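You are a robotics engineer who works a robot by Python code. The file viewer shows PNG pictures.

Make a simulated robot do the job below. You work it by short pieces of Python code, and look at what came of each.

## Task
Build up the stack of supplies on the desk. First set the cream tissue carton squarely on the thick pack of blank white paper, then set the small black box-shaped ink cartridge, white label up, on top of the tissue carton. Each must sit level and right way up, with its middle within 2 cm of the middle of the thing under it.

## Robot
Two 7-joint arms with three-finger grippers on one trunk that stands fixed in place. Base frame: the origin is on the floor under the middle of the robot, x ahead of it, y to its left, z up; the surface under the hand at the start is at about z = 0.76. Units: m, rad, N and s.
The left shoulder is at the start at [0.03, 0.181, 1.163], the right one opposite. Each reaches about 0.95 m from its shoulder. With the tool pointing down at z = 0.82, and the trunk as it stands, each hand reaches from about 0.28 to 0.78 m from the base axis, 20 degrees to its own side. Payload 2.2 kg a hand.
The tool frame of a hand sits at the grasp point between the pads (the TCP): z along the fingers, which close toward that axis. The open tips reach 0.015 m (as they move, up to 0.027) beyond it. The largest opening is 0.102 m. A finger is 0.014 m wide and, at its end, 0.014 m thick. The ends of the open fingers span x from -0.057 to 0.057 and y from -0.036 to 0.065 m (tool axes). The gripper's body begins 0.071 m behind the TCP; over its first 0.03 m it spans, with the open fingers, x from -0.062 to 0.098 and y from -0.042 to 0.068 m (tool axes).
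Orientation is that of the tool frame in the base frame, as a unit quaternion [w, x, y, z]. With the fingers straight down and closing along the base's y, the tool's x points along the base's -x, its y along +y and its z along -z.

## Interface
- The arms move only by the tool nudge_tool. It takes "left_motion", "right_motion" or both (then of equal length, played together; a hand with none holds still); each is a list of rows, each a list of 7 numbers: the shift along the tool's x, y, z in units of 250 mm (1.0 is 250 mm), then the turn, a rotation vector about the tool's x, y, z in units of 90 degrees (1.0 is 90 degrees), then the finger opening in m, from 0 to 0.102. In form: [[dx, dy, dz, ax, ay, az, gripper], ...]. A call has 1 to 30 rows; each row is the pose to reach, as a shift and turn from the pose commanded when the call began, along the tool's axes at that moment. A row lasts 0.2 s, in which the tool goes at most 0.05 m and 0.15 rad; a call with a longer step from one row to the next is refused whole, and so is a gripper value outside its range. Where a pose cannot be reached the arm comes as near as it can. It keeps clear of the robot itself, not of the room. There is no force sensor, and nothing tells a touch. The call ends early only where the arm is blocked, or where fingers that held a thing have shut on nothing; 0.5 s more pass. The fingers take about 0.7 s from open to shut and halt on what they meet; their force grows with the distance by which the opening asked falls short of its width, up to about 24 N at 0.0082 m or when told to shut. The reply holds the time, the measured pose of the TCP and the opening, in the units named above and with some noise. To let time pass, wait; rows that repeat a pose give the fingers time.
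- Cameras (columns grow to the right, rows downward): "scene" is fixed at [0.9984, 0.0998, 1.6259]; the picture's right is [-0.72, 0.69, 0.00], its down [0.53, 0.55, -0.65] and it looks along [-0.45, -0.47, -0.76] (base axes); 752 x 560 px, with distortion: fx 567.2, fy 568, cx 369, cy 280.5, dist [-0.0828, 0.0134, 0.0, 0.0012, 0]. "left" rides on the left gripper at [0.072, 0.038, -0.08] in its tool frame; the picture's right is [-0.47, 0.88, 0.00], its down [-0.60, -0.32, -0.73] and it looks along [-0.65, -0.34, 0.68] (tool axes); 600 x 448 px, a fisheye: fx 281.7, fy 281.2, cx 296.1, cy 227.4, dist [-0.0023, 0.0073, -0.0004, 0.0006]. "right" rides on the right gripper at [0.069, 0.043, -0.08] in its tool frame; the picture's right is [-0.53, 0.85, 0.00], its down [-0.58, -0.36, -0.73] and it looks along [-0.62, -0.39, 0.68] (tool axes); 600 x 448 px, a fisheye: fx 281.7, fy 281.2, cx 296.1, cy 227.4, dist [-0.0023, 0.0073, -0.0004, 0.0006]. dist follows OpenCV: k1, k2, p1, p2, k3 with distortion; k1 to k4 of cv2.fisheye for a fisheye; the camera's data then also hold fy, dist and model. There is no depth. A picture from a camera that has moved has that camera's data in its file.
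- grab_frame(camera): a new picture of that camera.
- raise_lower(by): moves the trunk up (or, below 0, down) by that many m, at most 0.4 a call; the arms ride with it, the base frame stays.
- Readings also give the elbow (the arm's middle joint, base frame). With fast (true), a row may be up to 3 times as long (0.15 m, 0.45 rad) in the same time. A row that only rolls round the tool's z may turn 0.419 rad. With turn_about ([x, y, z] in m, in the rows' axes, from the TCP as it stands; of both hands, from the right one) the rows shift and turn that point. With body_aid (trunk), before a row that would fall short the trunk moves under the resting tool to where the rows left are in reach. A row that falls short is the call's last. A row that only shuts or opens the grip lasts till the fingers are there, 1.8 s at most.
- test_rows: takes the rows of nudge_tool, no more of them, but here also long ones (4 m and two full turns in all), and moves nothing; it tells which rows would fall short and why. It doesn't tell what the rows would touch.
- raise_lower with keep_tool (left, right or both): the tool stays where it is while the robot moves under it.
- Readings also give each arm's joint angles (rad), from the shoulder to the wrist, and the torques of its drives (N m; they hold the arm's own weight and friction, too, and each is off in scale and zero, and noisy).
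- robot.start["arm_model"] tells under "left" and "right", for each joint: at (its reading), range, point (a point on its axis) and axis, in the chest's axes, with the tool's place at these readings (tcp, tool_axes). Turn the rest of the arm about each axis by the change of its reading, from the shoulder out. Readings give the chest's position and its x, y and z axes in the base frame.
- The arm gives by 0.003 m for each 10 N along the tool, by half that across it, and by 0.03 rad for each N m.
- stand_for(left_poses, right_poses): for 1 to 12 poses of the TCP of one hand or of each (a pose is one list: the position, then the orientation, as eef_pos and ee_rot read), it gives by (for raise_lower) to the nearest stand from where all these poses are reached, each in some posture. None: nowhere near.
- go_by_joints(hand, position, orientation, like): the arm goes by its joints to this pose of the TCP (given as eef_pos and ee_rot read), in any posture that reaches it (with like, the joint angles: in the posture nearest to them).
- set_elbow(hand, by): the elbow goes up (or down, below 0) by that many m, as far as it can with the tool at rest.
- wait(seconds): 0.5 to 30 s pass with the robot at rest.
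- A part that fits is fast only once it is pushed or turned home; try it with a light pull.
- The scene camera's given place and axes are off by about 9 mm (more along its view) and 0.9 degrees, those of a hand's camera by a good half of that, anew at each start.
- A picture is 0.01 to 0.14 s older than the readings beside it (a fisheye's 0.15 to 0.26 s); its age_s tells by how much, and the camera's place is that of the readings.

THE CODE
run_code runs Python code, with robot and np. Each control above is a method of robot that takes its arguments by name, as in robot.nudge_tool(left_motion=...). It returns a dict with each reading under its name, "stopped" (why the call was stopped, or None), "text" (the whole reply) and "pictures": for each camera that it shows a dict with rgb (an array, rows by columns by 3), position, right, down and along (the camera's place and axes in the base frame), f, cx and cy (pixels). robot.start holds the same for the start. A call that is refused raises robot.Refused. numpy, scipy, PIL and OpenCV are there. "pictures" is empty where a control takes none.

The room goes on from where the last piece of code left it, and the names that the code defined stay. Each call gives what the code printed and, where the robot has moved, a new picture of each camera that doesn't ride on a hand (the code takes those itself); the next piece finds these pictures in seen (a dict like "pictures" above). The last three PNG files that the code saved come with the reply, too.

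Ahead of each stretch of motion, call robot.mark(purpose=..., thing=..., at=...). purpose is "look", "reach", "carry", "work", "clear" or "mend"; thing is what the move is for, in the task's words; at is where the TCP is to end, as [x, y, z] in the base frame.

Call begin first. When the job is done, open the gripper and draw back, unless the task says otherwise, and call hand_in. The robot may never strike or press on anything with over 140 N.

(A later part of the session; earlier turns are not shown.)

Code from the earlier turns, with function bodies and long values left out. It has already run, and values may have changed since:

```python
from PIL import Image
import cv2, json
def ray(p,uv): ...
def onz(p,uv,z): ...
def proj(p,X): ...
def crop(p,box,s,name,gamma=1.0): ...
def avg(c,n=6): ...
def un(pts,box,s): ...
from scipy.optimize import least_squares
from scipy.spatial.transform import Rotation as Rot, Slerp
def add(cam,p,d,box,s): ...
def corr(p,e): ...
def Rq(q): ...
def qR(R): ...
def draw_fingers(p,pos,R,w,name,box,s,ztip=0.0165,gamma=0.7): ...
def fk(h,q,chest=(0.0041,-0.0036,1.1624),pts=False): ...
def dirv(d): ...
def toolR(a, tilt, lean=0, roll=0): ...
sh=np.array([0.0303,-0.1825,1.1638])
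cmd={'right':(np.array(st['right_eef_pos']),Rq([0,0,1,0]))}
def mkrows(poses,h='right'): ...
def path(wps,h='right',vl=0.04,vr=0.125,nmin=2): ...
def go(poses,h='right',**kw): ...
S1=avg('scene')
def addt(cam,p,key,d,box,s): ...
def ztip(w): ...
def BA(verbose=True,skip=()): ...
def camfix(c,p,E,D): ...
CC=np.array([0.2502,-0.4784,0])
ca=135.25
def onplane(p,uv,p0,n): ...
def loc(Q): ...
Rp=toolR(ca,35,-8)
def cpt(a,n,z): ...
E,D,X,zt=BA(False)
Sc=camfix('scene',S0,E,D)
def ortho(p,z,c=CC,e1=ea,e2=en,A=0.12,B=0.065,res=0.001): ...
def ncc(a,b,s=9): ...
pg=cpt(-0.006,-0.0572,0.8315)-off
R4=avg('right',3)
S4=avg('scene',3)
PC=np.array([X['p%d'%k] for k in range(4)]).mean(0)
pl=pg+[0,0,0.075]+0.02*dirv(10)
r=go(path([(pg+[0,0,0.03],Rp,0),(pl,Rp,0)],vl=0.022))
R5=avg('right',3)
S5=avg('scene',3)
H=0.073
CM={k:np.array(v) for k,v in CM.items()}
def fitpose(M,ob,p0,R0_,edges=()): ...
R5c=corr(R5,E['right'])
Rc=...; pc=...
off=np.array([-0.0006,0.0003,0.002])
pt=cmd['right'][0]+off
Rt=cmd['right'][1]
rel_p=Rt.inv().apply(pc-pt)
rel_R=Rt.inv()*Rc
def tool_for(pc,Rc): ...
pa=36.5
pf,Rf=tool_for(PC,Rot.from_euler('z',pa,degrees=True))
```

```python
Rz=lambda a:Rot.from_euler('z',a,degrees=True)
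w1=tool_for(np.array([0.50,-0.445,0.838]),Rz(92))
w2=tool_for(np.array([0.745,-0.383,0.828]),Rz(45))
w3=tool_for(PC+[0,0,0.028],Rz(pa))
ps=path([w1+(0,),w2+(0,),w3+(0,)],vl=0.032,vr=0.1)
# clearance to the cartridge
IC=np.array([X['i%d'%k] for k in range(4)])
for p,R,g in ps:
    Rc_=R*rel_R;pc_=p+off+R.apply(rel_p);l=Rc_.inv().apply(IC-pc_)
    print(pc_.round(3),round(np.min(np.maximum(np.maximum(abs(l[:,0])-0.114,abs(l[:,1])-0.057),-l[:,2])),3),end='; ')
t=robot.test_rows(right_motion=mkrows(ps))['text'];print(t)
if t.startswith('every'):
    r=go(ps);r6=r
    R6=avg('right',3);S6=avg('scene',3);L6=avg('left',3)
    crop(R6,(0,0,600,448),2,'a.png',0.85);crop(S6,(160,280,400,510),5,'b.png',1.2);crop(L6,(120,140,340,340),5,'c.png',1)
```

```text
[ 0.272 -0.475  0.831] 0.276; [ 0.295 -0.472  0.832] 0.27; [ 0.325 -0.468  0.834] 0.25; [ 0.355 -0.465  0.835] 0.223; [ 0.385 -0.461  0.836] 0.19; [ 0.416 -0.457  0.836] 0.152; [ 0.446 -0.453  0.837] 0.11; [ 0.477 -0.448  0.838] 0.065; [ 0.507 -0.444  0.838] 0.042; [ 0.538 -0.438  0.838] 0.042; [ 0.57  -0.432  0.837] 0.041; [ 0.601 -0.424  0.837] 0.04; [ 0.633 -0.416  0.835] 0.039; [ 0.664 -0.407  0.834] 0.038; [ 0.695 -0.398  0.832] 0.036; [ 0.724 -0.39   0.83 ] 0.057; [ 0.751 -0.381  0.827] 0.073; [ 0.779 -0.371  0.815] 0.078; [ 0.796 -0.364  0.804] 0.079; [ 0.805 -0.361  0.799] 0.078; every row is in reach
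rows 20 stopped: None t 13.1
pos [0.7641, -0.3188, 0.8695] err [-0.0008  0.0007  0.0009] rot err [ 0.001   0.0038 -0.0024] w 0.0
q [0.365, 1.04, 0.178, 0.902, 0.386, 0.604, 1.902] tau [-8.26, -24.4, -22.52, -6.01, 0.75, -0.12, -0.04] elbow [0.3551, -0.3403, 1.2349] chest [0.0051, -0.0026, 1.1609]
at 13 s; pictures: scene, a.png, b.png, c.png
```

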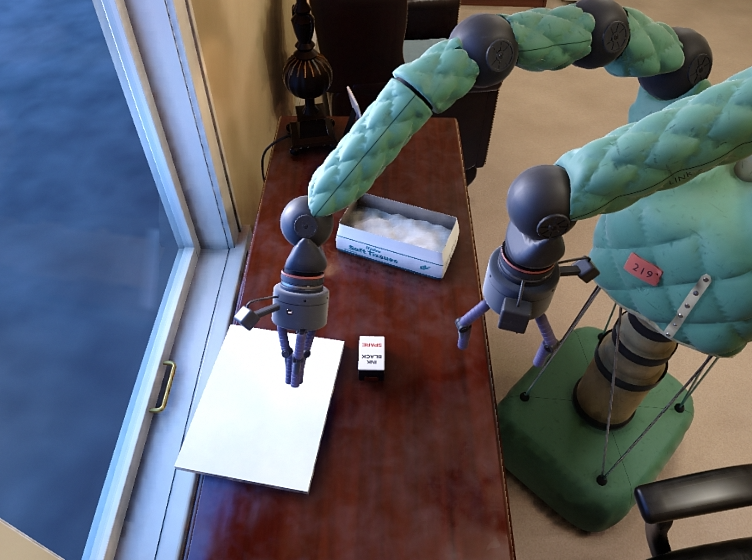

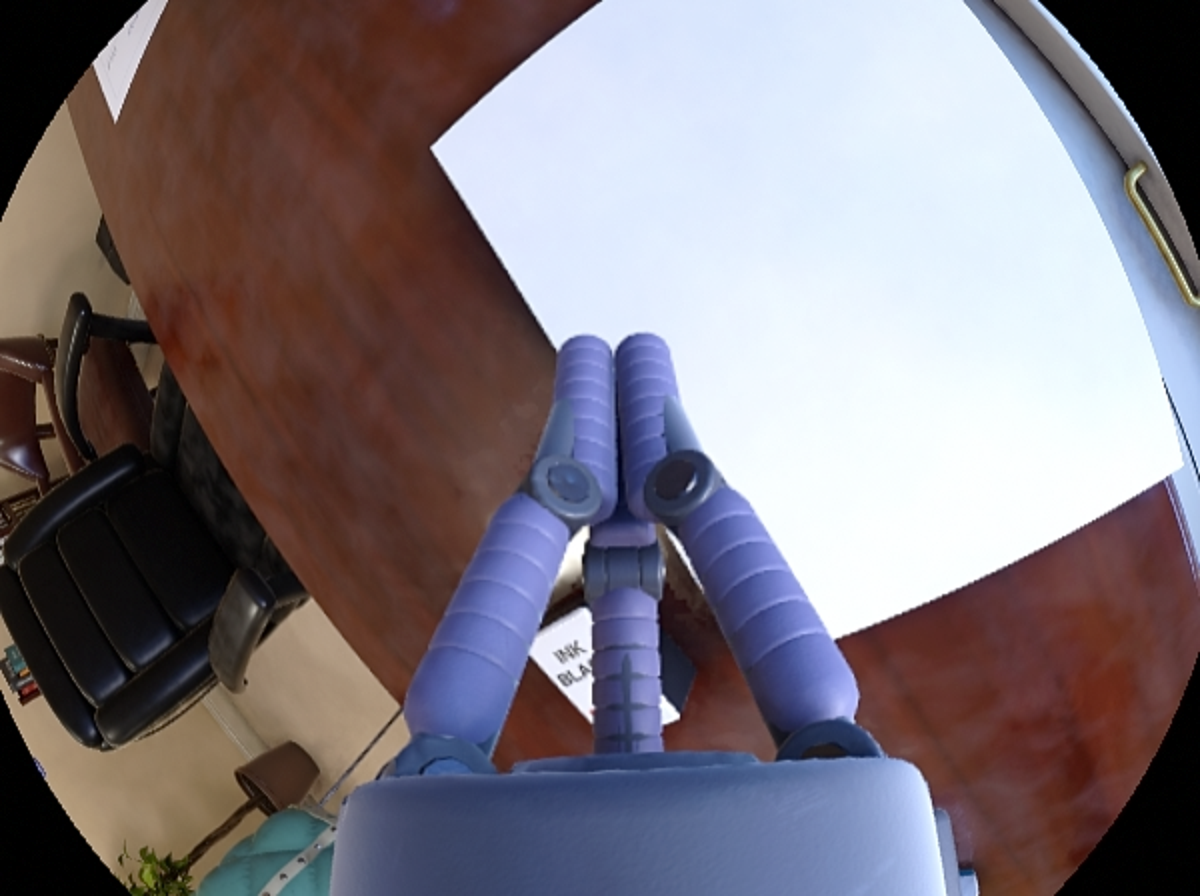

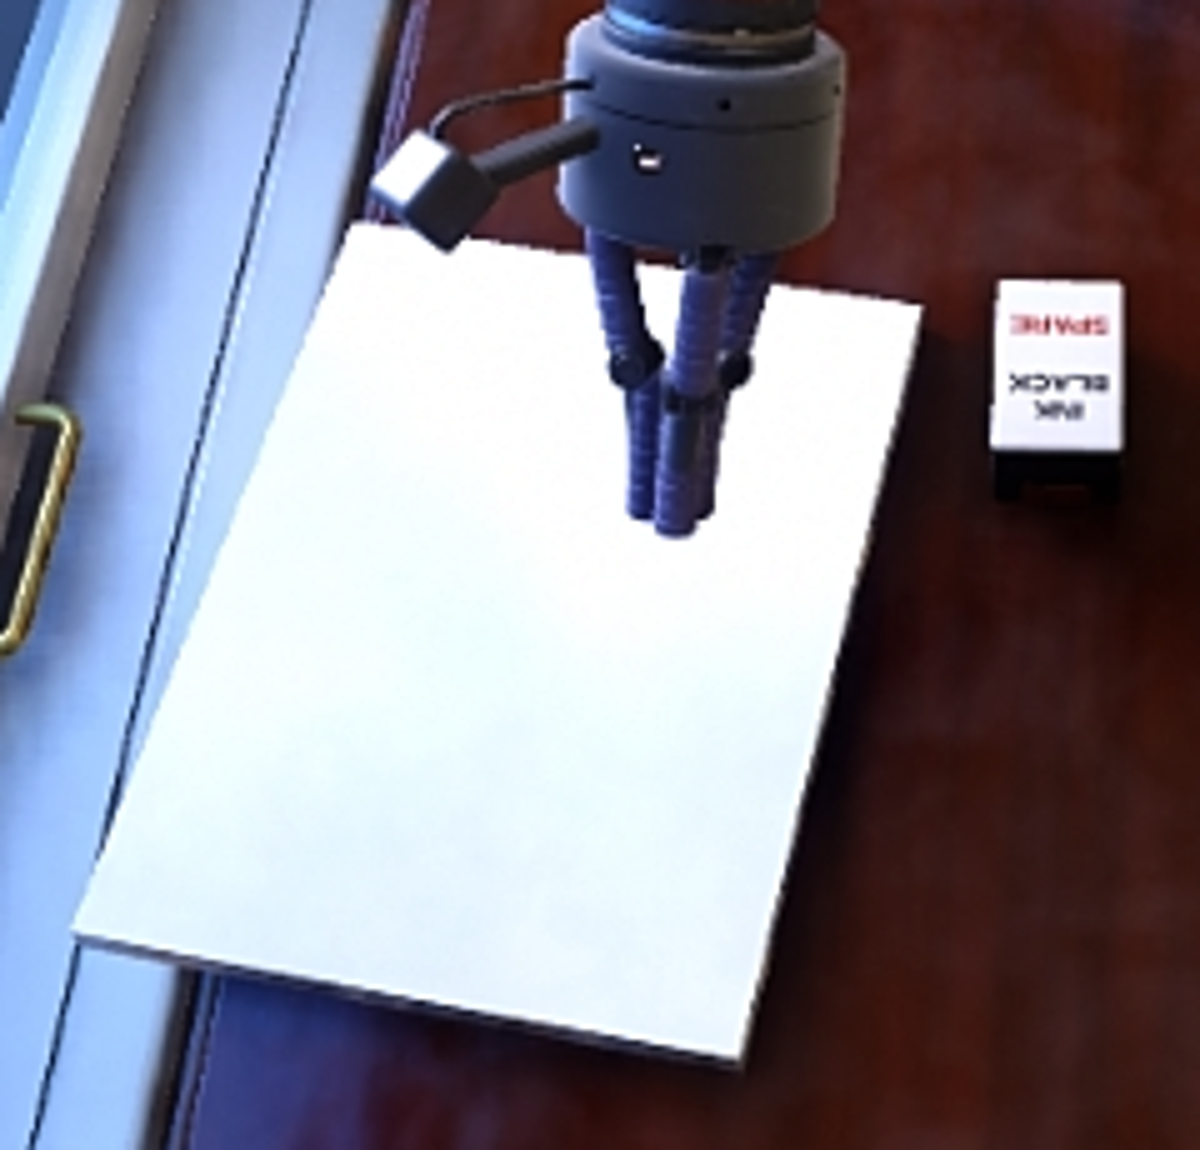

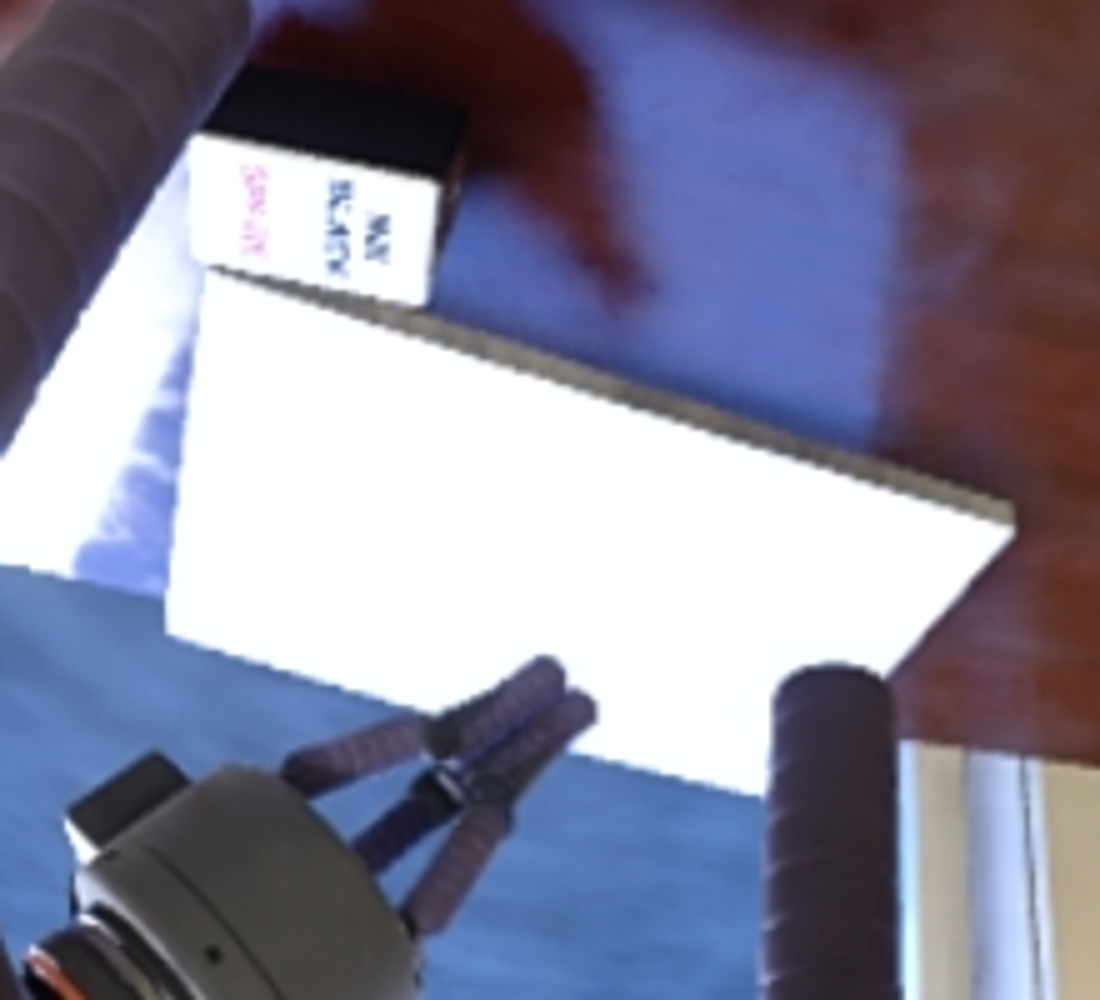

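```python
print(r6['text'])
S6=avg('scene',6);L6=avg('left',6)
crop(S6,(320,180,475,295),9,'a.png',0.8);crop(L6,(0,60,160,220),6,'b.png',0.7)
d=np.abs(S6['rgb'].astype(int)-S1['rgb']).sum(2);Image.fromarray(np.clip(d*2,0,255).astype(np.uint8)).save('c.png')
for p,R,g in ps[:9]: print((p+off+R.apply(rel_p)).round(3),(R*rel_R).as_euler('ZYX',degrees=True).round(1),repr(g))
```

```text
t: 13.1
left_eef_pos: [0.5679, -0.0976, 1.0046]
left_ee_rot: [0.0, -0.001, 1.0, 0.001]
left_gripper_width: 0.1
left_joint angles: [-0.492, 0.923, 0.063, 1.337, -0.365, 1.018, 0.717]
left_joint torques: [-6.84, -21.04, -17.35, -7.93, -0.12, -0.18, -0.27]
left_elbow: [0.3192, 0.1019, 1.3881]
right_eef_pos: [0.7641, -0.3188, 0.8695]
right_ee_rot: [-0.113, 0.921, 0.24, 0.286]
right_gripper_width: 0.0
right_joint angles: [0.365, 1.04, 0.178, 0.902, 0.386, 0.604, 1.902]
right_joint torques: [-8.26, -24.4, -22.52, -6.01, 0.75, -0.12, -0.04]
right_elbow: [0.3551, -0.3403, 1.2349]
right joints allow a turn about the tool's z of: [1.047, -4.887]
trunk travel left (down, up): [-0.247, 0.293]
chest position: [0.0051, -0.0026, 1.1609]
chest axes: [[1.0, 0.0001, -0.004], [0.0, 1.0, 0.0017], [0.004, -0.0017, 1.0]]
[ 0.272 -0.475  0.831] [138.7   0.4   3.9] np.float64(0.0)
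[ 0.295 -0.472  0.832] [133.8   0.5   3.5] np.float64(0.0)
[ 0.325 -0.468  0.834] [127.6   0.6   3. ] np.float64(0.0)
[ 0.355 -0.465  0.835] [121.4   0.6   2.5] np.float64(0.0)
[ 0.385 -0.461  0.836] [115.2   0.6   1.9] np.float64(0.0)
[ 0.416 -0.457  0.836] [109.    0.5   1.4] np.float64(0.0)
[ 0.446 -0.453  0.837] [102.8   0.4   0.9] np.float64(0.0)
[ 0.477 -0.448  0.838] [96.7  0.2  0.4] np.float64(0.0)
[ 0.507 -0.444  0.838] [90.6  0.   0. ] np.float64(0.0)
at 13 s; pictures: a.png, b.png, c.png
```

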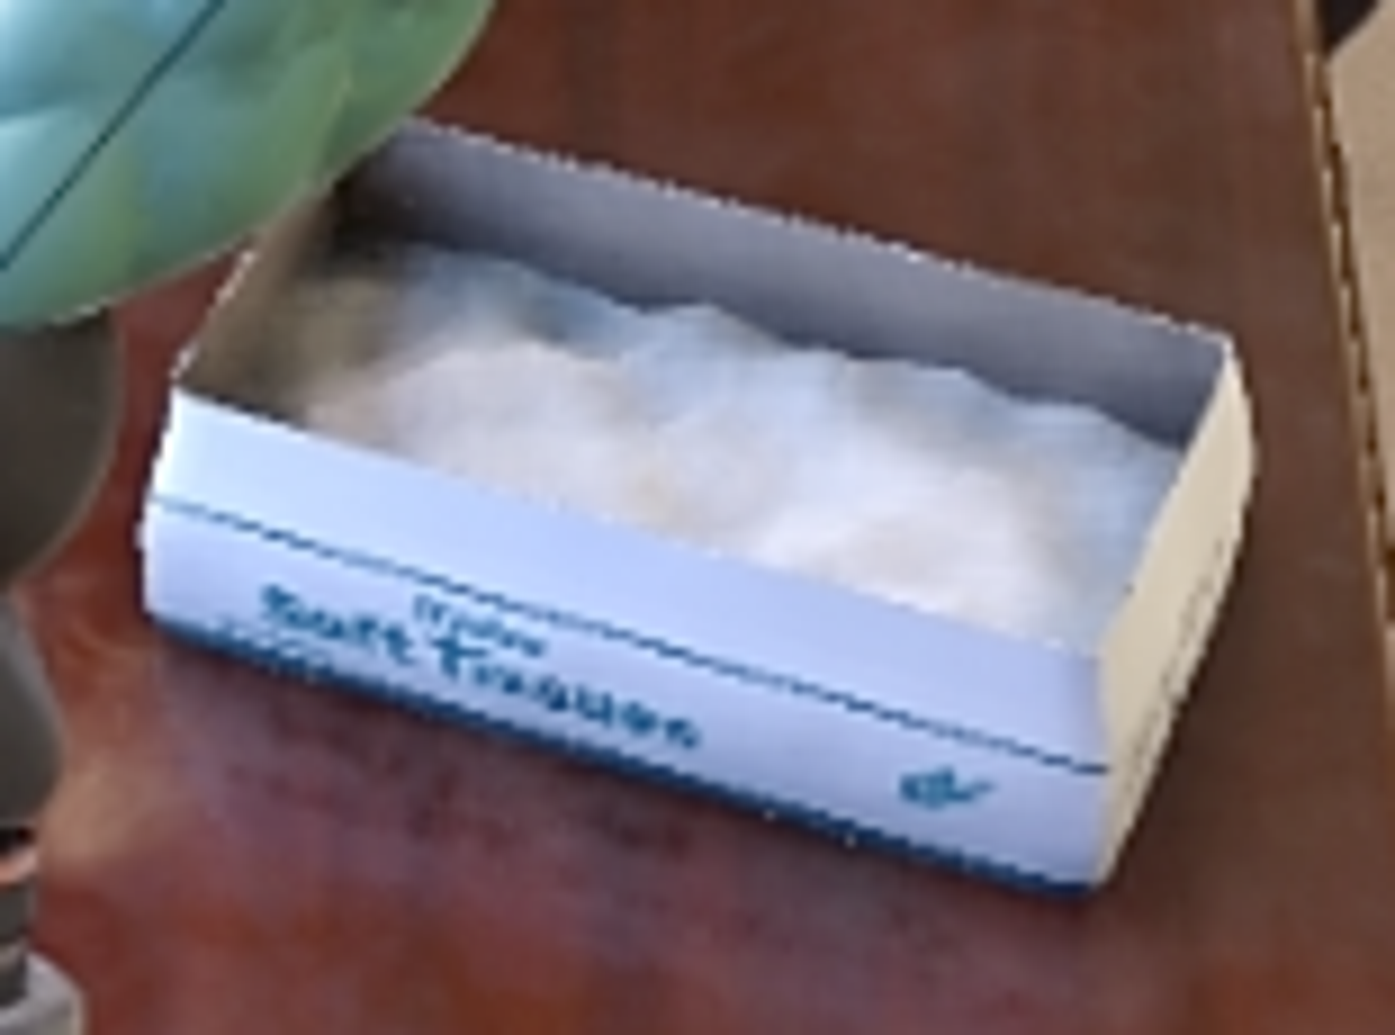

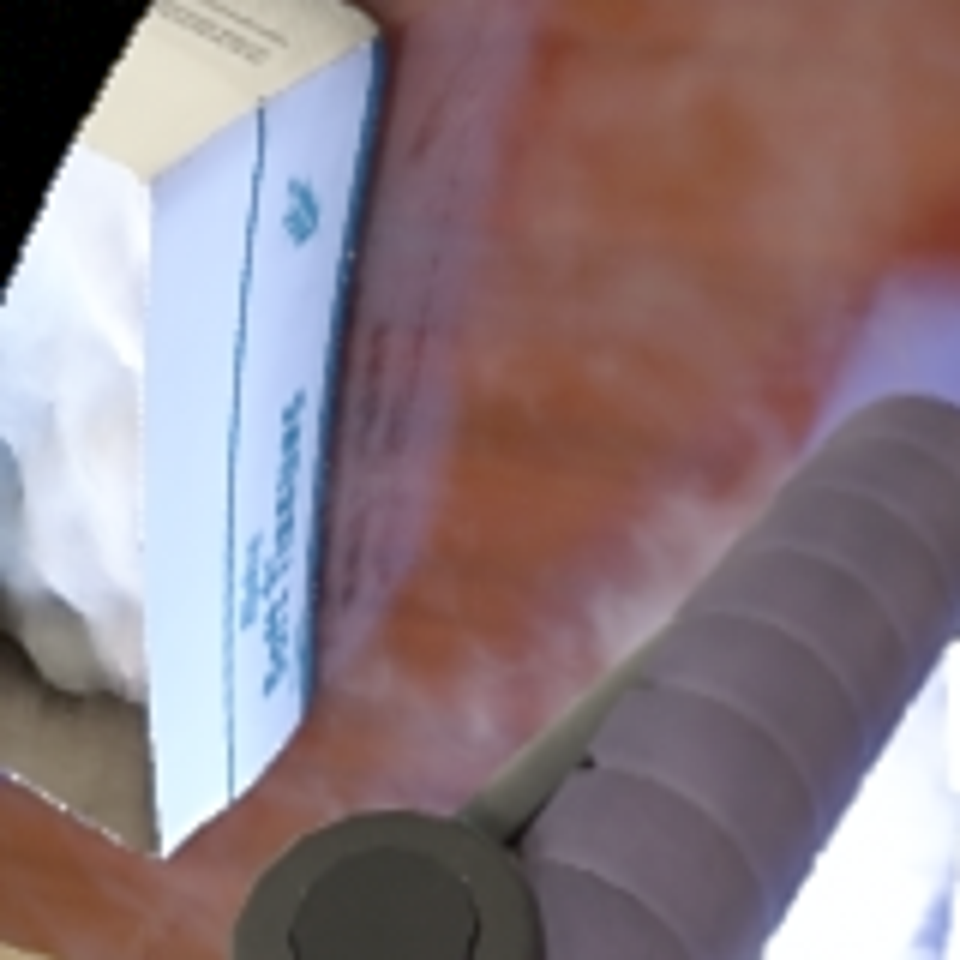

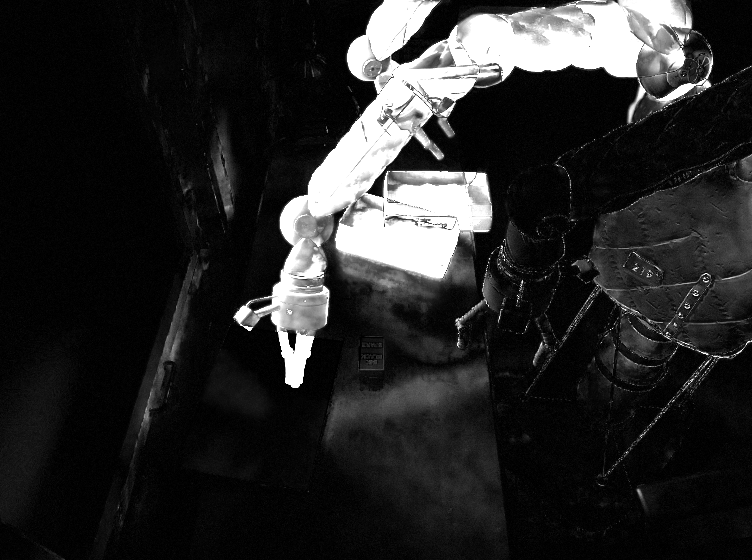

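```python
L6c=corr(L6,E['left'])
pc6,Rc6=fitpose(CM,[(Sc,dict(t1=(1232,335),t2=(1098,660),t3=(173,385),b3=(147,622),b2=(1097,905)),(320,180),9),(L6c,dict(t2=(150,183),t3=(162,863),b2=(388,32),b3=(312,712)),(0,60),6)],np.array([0.38,-0.46,0.76]),Rz(115))
print(pc6,Rc6.as_euler('ZYX',degrees=True))
ims=[np.array(Image.fromarray((255*(p['rgb']/255.)**0.6).astype(np.uint8)).crop((240,130,390,300)).resize((750,850),Image.BICUBIC)) for p in (R4,R5)]
Image.fromarray(np.hstack(ims)).save('a.png')
crop(R6,(240,150,390,310),7,'b.png')
# tool frame in carton frame at R5
print(rel_R.inv().as_matrix(), rel_R.inv().apply(-rel_p))
for a in (90,210,330):
    for z in (0.0237,0):
        print(a,z,rel_R.inv().apply((0.0076/2+0.007)*dirv(a)+[0,0,z]-rel_p))
```

```text
resid [ 1.   0.2  0.5 -0.5 -1.2  0.7  0.5  0.6 -1.  -0.3 -0.  -0.4  0.   0.1  0.2  0.4 -0.9 -0.1]
[ 0.3841 -0.4647  0.7623] [114.2549  -0.3931   0.7361]
[[ 0.8031 -0.1014  0.5871]
 [-0.1221 -0.9925 -0.0045]
 [ 0.5832 -0.0681 -0.8095]] [-0.0079  0.0575  0.0717]
90 0.0237 [0.005  0.0467 0.0518]
90 0 [-0.009   0.0468  0.071 ]
210 0.0237 [-0.0009  0.0639  0.0474]
210 0 [-0.0148  0.064   0.0666]
330 0.0237 [0.0141 0.0616 0.0583]
330 0 [0.0002 0.0617 0.0775]
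at 13 s; pictures: a.png, b.png
```

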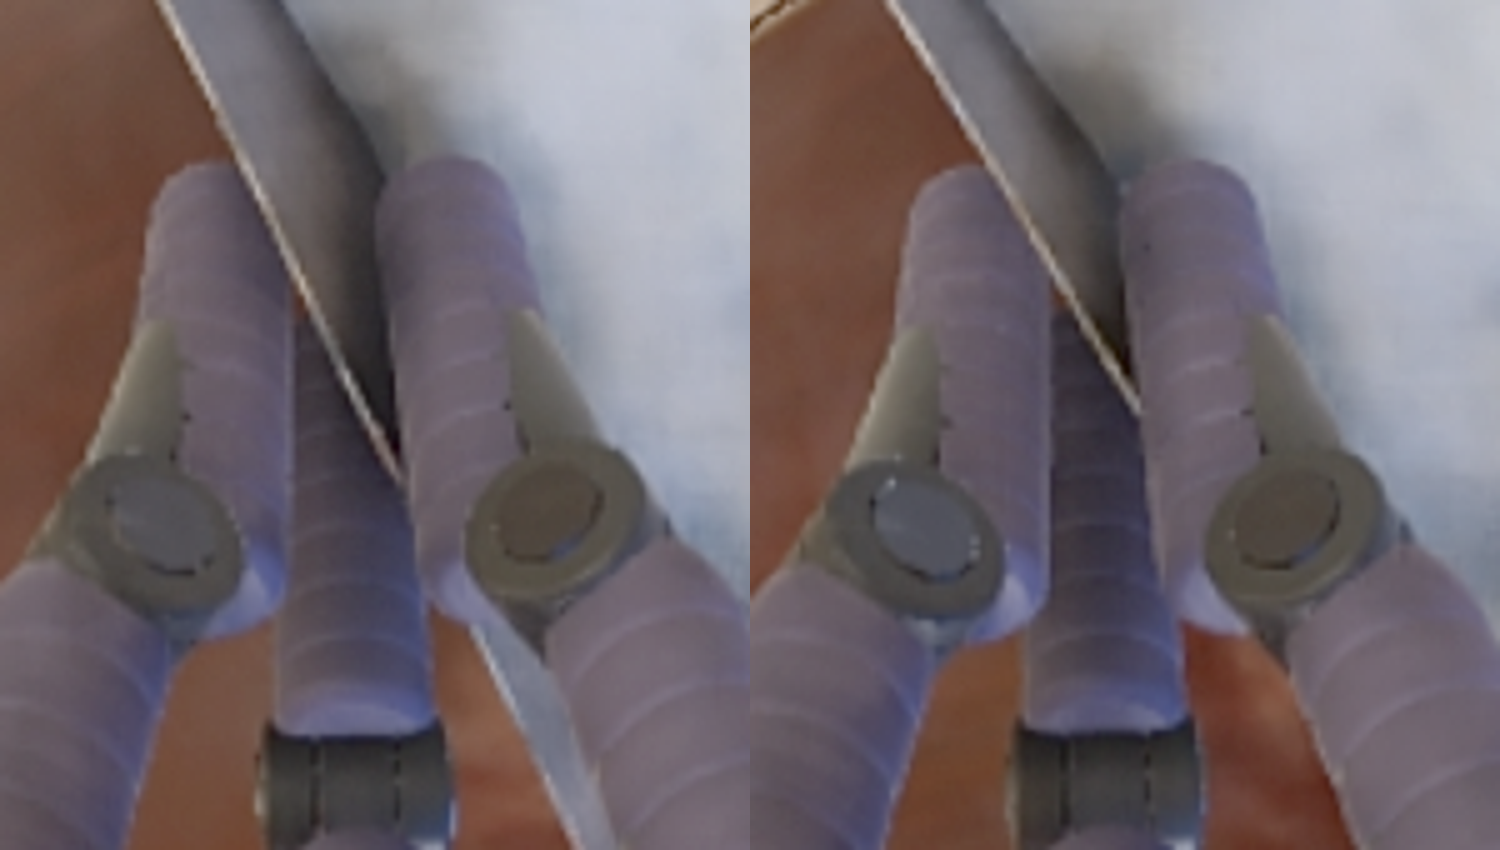

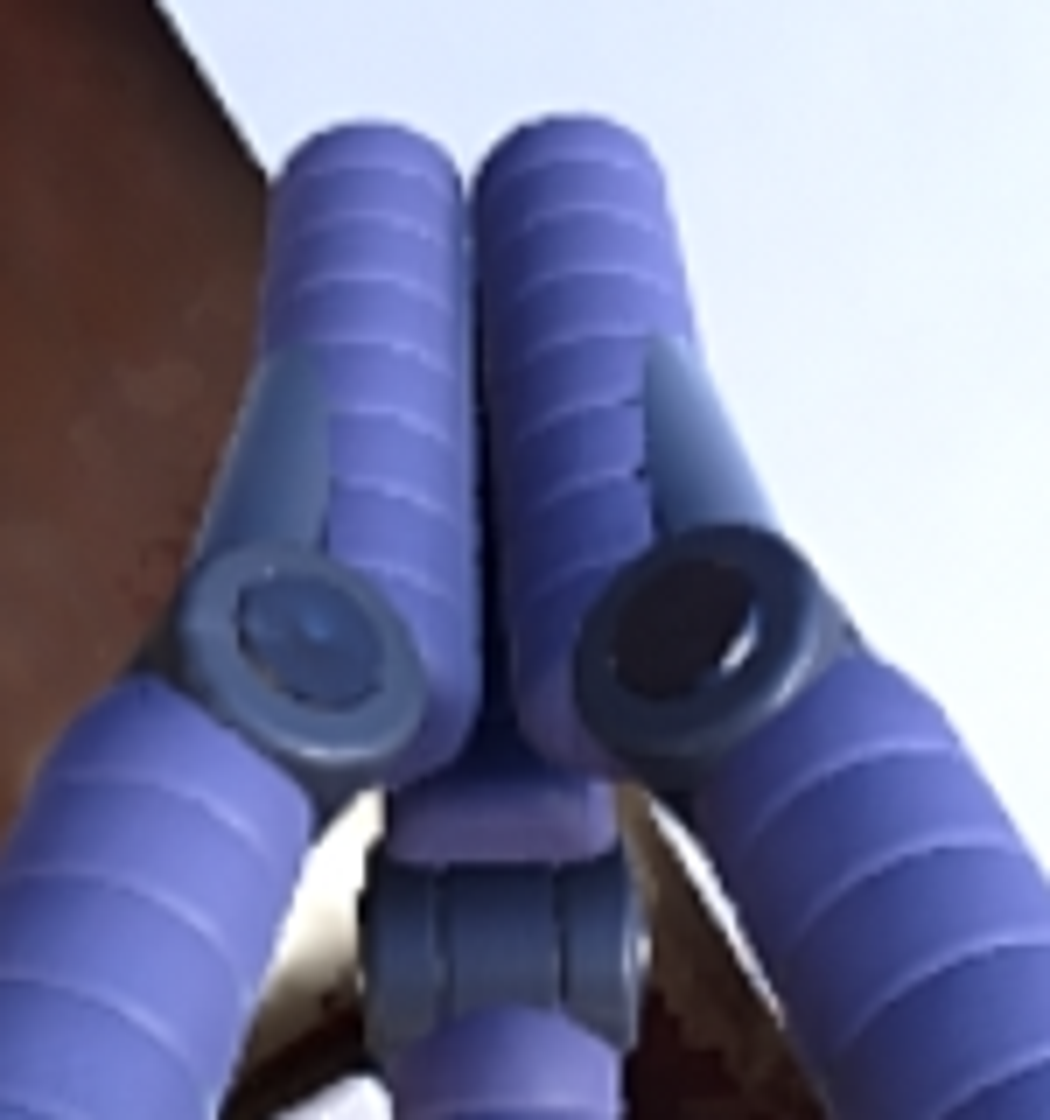

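```python
CC=np.array([0.3838,-0.4648,0]);ca=114.3;ea=dirv(ca);en=dirv(ca-90)
off=np.array([-0.0006,0.0004,0.0018])
Rp=toolR(ca,25,-1)
p1=cpt(-0.012,-0.0575,0.862)-off
pg=cpt(-0.007,-0.0575,0.8225)-off
Rf=toolR(pa,25,-1);pf=PC*[1,1,0]+0.0565*dirv(pa+90)-0.007*dirv(pa)+[0,0,0.832]
print(robot.test_rows(right_motion=mkrows([(p1,Rp,0.03),(pg,Rp,0.03),(pf+[0,0,0.015],Rf,0),(pf,Rf,0)]))['text'])
ps=path([([0.62,-0.38,0.905],toolR(62,31,-1),0.034),(cpt(-0.014,-0.04,0.90),toolR(ca-4,25,-1),0.034),(p1,Rp,0.034)])
t=robot.test_rows(right_motion=mkrows(ps))['text'];print(t)
if t.startswith('every'):
    robot.mark(purpose='mend',thing='cream tissue carton',at=list(pg+off))
    r=go(ps);r7=r
    R7=avg('right',3);S7=avg('scene',3)
    R7c=corr(R7,E['right'])
    def overlay(p,pc,Rc,name,box,s,gamma=0.85,M=None,loops=(('t0','t1','t2','t3'),)):
        M=M or CM
        crop(p,box,s,name,gamma);im=np.array(Image.open(name))
        for L in loops:
            for a,b in zip(L,L[1:]+L[:1]):
                t=np.linspace(0,1,30)[:,None];uv=(proj(p,pc+Rc.apply(M[a]*(1-t)+M[b]*t))+0.5-box[:2])*s
                cv2.polylines(im,[uv.round().astype(np.int32)],False,(0,255,0),1)
        Image.fromarray(im).save(name)
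    overlay(R7c,CC+[0,0,0.7614],Rz(ca),'a.png',(0,0,600,448),2)
    overlay(corr(S7,E['scene']),CC+[0,0,0.7614],Rz(ca),'b.png',(320,130,480,290),6)
```

```text
every row is in reach
every row is in reach
rows 15 stopped: None t 16.6
pos [0.3345, -0.4996, 0.8618] err [-0.0024  0.0002  0.0016] rot err [ 0.0066 -0.0006  0.0011] w 0.0319
q [0.873, 0.496, 0.36, 1.456, -0.133, 0.993, 0.391] tau [-5.35, -19.54, -18.38, -3.53, 0.18, 0.39, -0.03] elbow [0.1963, -0.454, 1.3396] chest [0.0048, -0.0032, 1.1609]
at 17 s; pictures: scene, a.png, b.png
```

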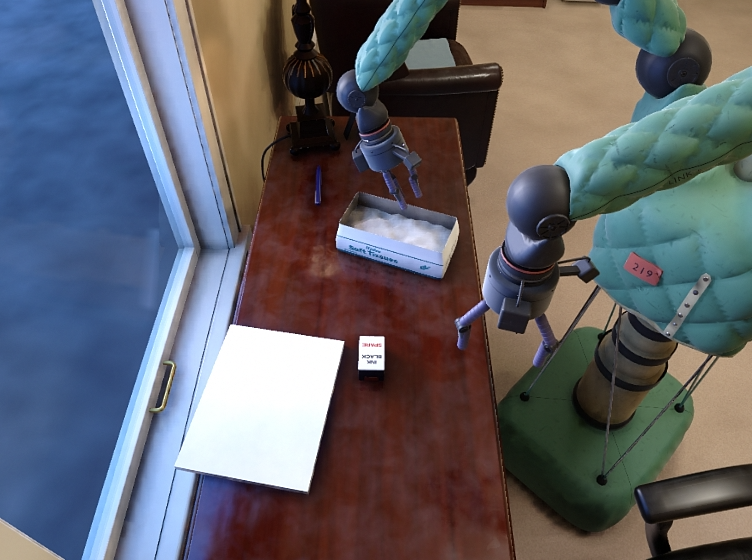

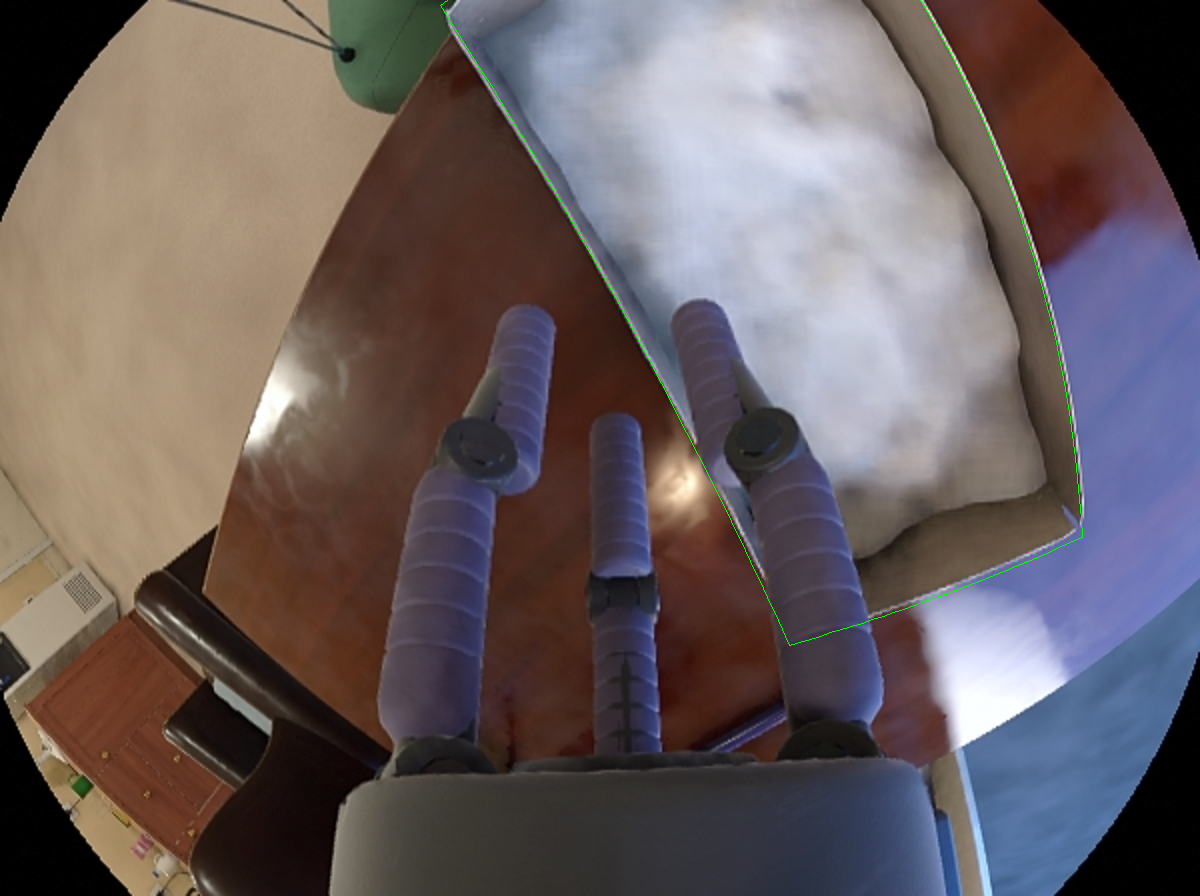

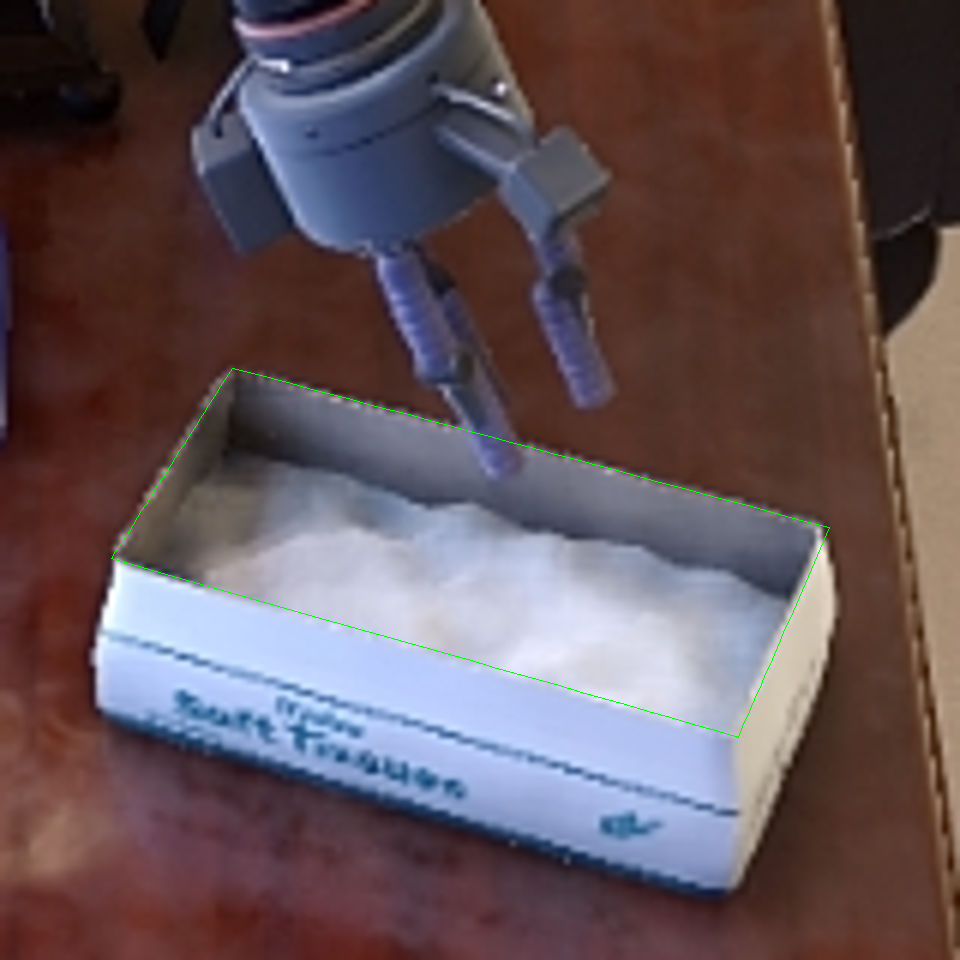

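```python
off=np.array([-0.0012,0.0003,0.0017])
pg=cpt(-0.007,-0.0578,0.8225)-off
r=go(path([(pg,Rp,0.024)],vl=0.011));r8=r
print(loc(r['right_eef_pos']))
R8=avg('right',3);S8=avg('scene',3)
overlay(corr(R8,E['right']),CC+[0,0,0.7614],Rz(ca),'a.png',(0,0,600,448),2)
overlay(corr(S8,E['scene']),CC+[0,0,0.7614],Rz(ca),'b.png',(320,130,480,290),6)
```

```text
rows 5 stopped: None t 18.1
pos [0.3346, -0.4961, 0.8229] err [-0.0006 -0.0008  0.0021] rot err [ 0.0036 -0.0009 -0.0004] w 0.0217
q [0.883, 0.565, 0.384, 1.419, -0.143, 0.932, 0.394] tau [-4.44, -18.81, -17.81, -3.63, 0.37, 0.53, -0.1] elbow [0.2038, -0.4617, 1.3117] chest [0.0047, -0.0031, 1.161]
[[-0.0083 -0.0577  0.8229]]
at 18 s; pictures: scene, a.png, b.png
```

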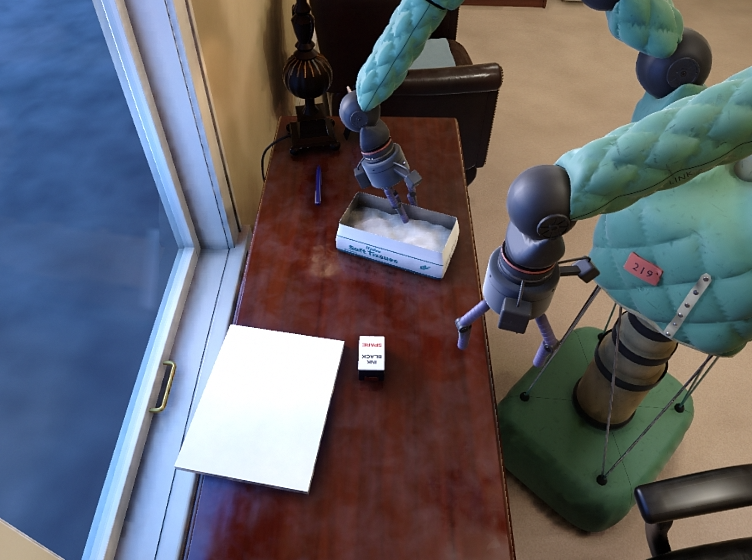

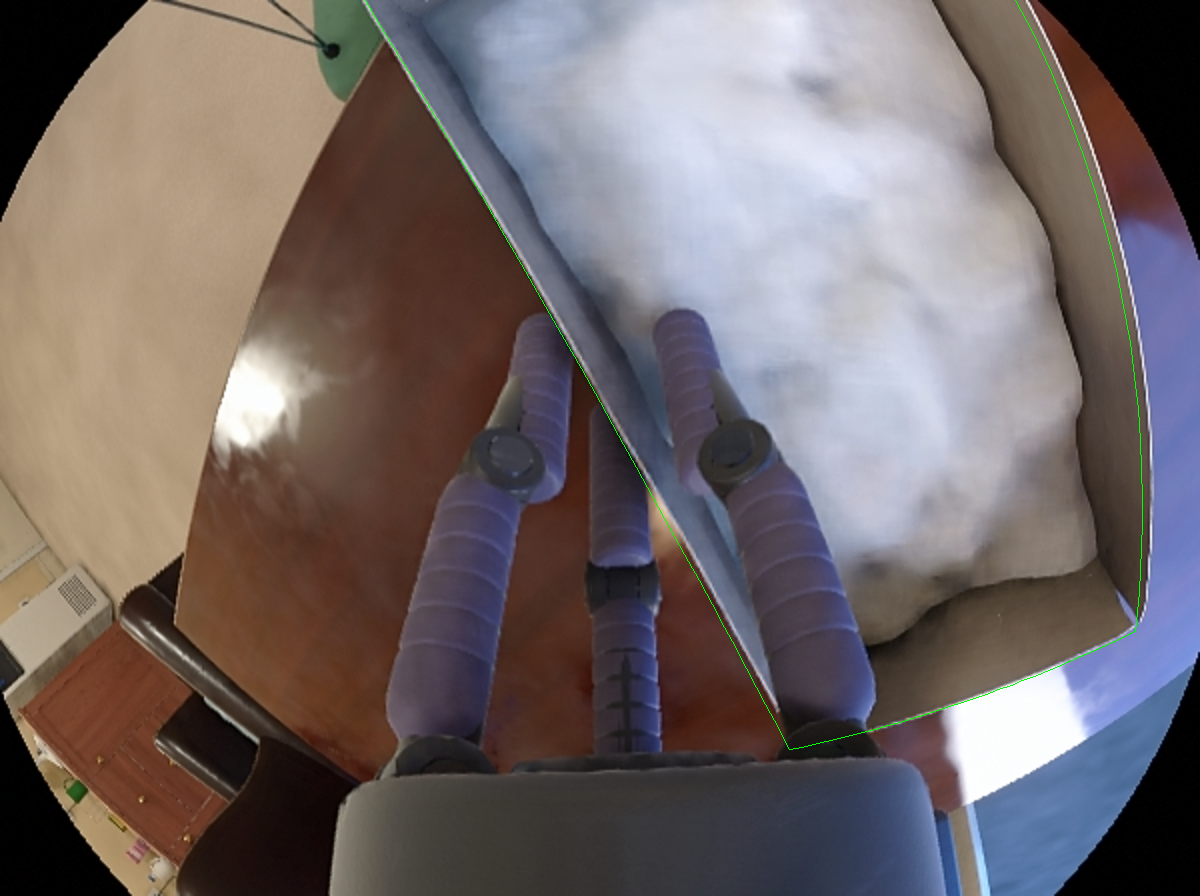

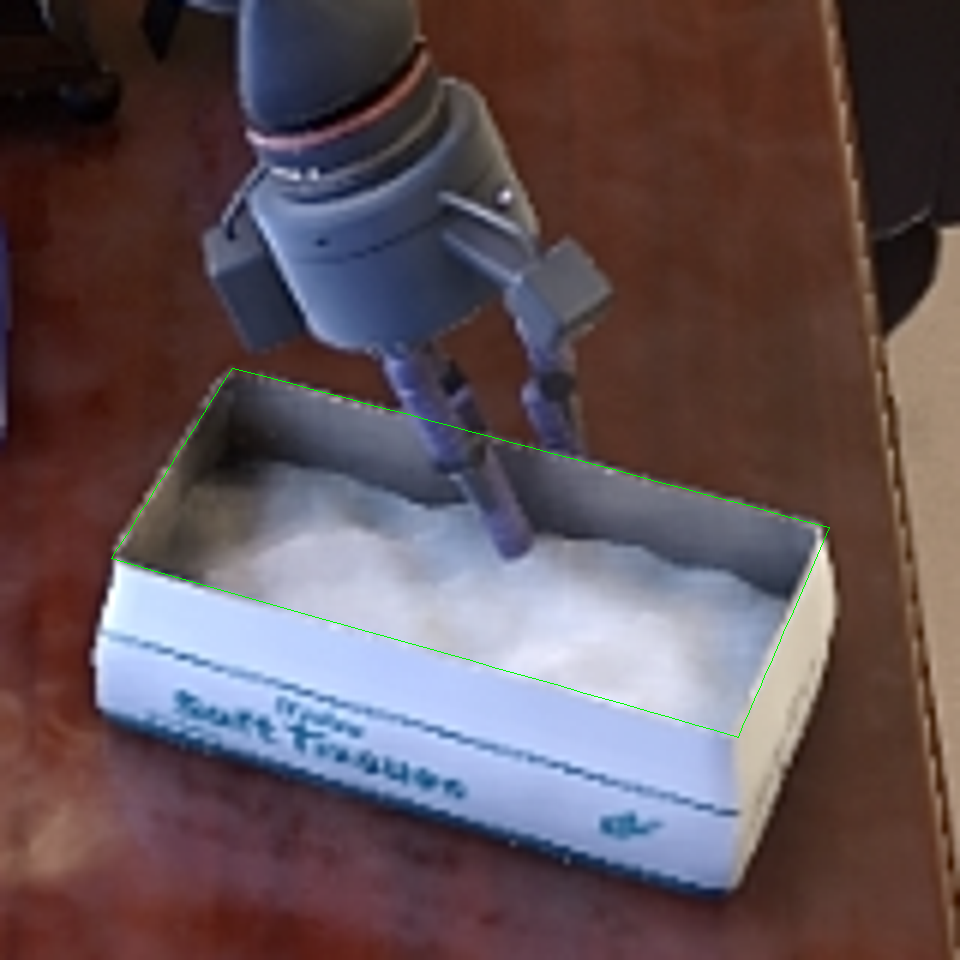

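```python
pg=pg-[0,0,0.002]+0.0007*en
r=go([(pg,Rp,0.024),(pg,Rp,0.0)]);r9=r
print(loc(r['right_eef_pos']))
R9=avg('right',2);S9=avg('scene',2)
overlay(corr(R9,E['right']),CC+[0,0,0.7614],Rz(ca),'a.png',(0,0,600,448),2)
overlay(corr(S9,E['scene']),CC+[0,0,0.7614],Rz(ca),'b.png',(320,130,480,290),6)
```

```text
rows 2 stopped: None t 18.9
pos [0.3347, -0.4962, 0.8203] err [-0.0011 -0.0012  0.0015] rot err [0.006  0.0021 0.0017] w 0.0088
q [0.883, 0.572, 0.384, 1.415, -0.145, 0.932, 0.396] tau [-4.64, -20.1, -18.75, -3.62, 0.28, 0.58, 0.12] elbow [0.2028, -0.4605, 1.3101] chest [0.0048, -0.0031, 1.1609]
[[-0.0084 -0.0577  0.8203]]
at 19 s; pictures: scene, a.png, b.png
```

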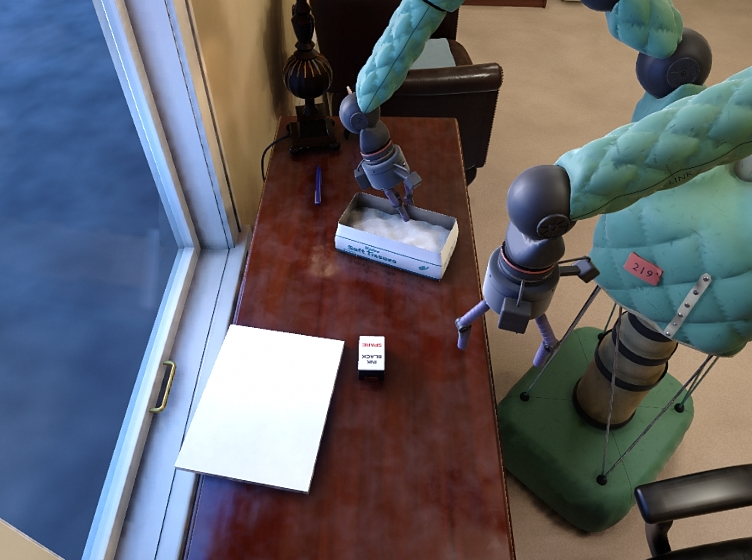

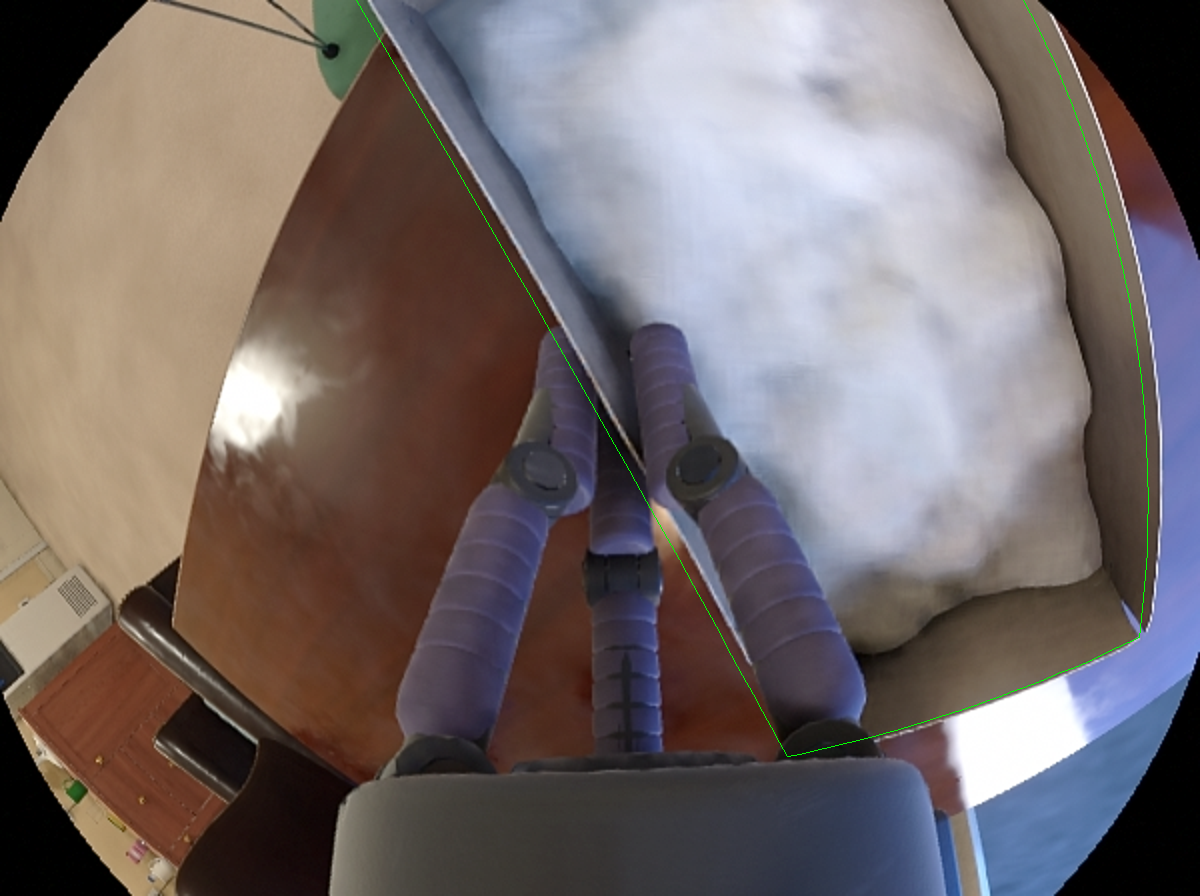

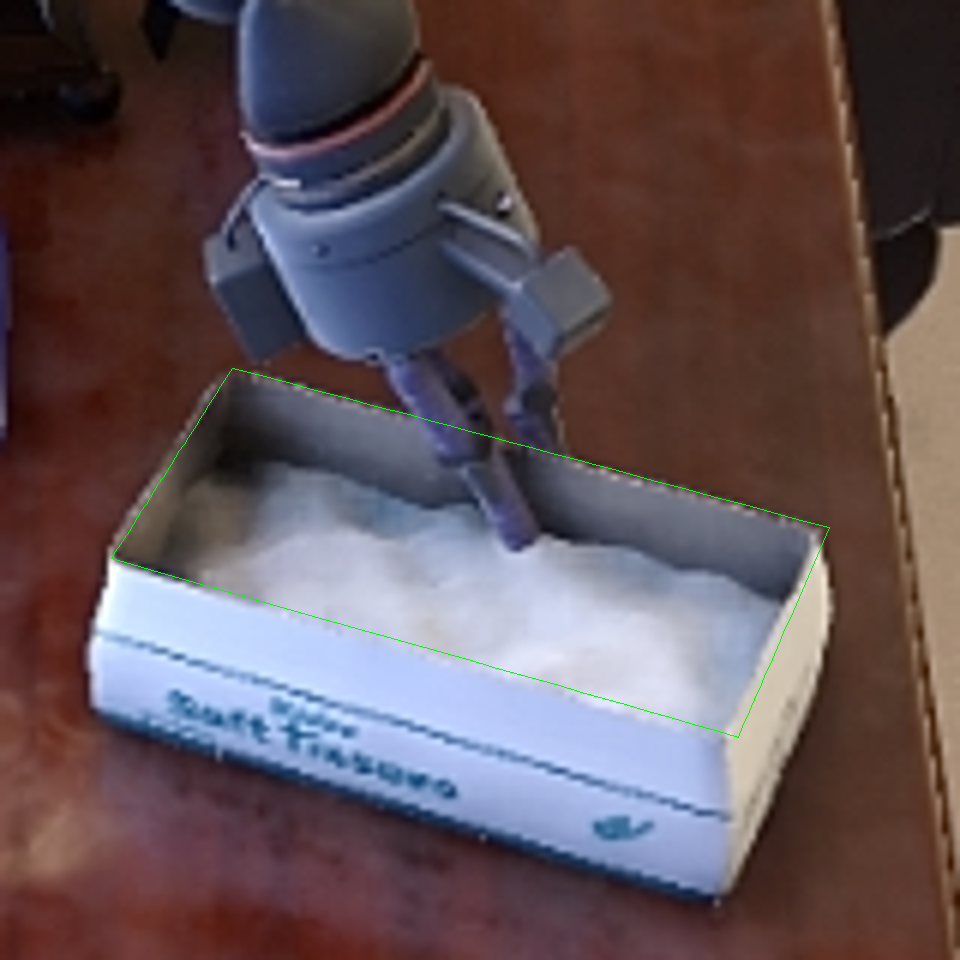

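```python
pc=cpt(0,0.003,0.7614);Rc=Rz(ca)
pt=cmd['right'][0]+off;Rt=cmd['right'][1]
rel_p=Rt.inv().apply(pc-pt);rel_R=Rt.inv()*Rc
w0=tool_for(pc+[0.002,0,0.018],Rz(ca))
w1=tool_for(np.array([0.42,-0.472,0.7875]),Rz(103))
w2=tool_for(np.array([0.56,-0.49,0.7875]),Rz(60))
ps=path([w0+(0,),w1+(0,),w2+(0,)],vl=0.025,vr=0.09)
def clear(ps):
    out=[]
    for p,R,g in ps:
        Rc_=R*rel_R;pc_=p+off+R.apply(rel_p);l=Rc_.inv().apply(IC-pc_)
        out.append(round(np.min(np.maximum(abs(l[:,0])-0.114,abs(l[:,1])-0.057)),3))
    return np.array(out)
print(clear(ps))
t=robot.test_rows(right_motion=mkrows(ps))['text'];print(t)
if t.startswith('every'):
    robot.mark(purpose='carry',thing='cream tissue carton',at=list(tool_for(PC,Rz(pa))[0]+off))
    r=go(ps);r10=r
    R10=avg('right',1);S10=avg('scene',1);L10=avg('left',1)
    pc=cmd['right'][0]+off+cmd['right'][1].apply(rel_p);Rc=cmd['right'][1]*rel_R
    overlay(corr(R10,E['right']),pc,Rc,'a.png',(0,0,600,448),2)
    overlay(corr(S10,E['scene']),pc,Rc,'b.png',(250,180,430,360),6,loops=(('t0','t1','t2','t3'),('b0','b1','b2','b3')))
    overlay(corr(L10,E['left']),pc,Rc,'c.png',(0,100,220,320),5,loops=(('t0','t1','t2','t3'),('b0','b1','b2','b3')))
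```

```text
[0.187 0.178 0.153 0.123 0.091 0.068 0.054 0.06  0.062 0.058 0.052 0.048]
every row is in reach
rows 12 stopped: None t 21.7
pos [0.5027, -0.4672, 0.8451] err [-0.003  -0.0009  0.0002] rot err [0.001  0.0025 0.0047] w 0.0088
q [0.733, 0.625, 0.36, 1.304, 0.237, 0.747, 1.159] tau [-6.31, -22.39, -20.46, -4.85, 0.67, 0.1, -0.01] elbow [0.2443, -0.4336, 1.3056] chest [0.0053, -0.003, 1.1609]
at 22 s; pictures: scene, a.png, b.png, c.png
```

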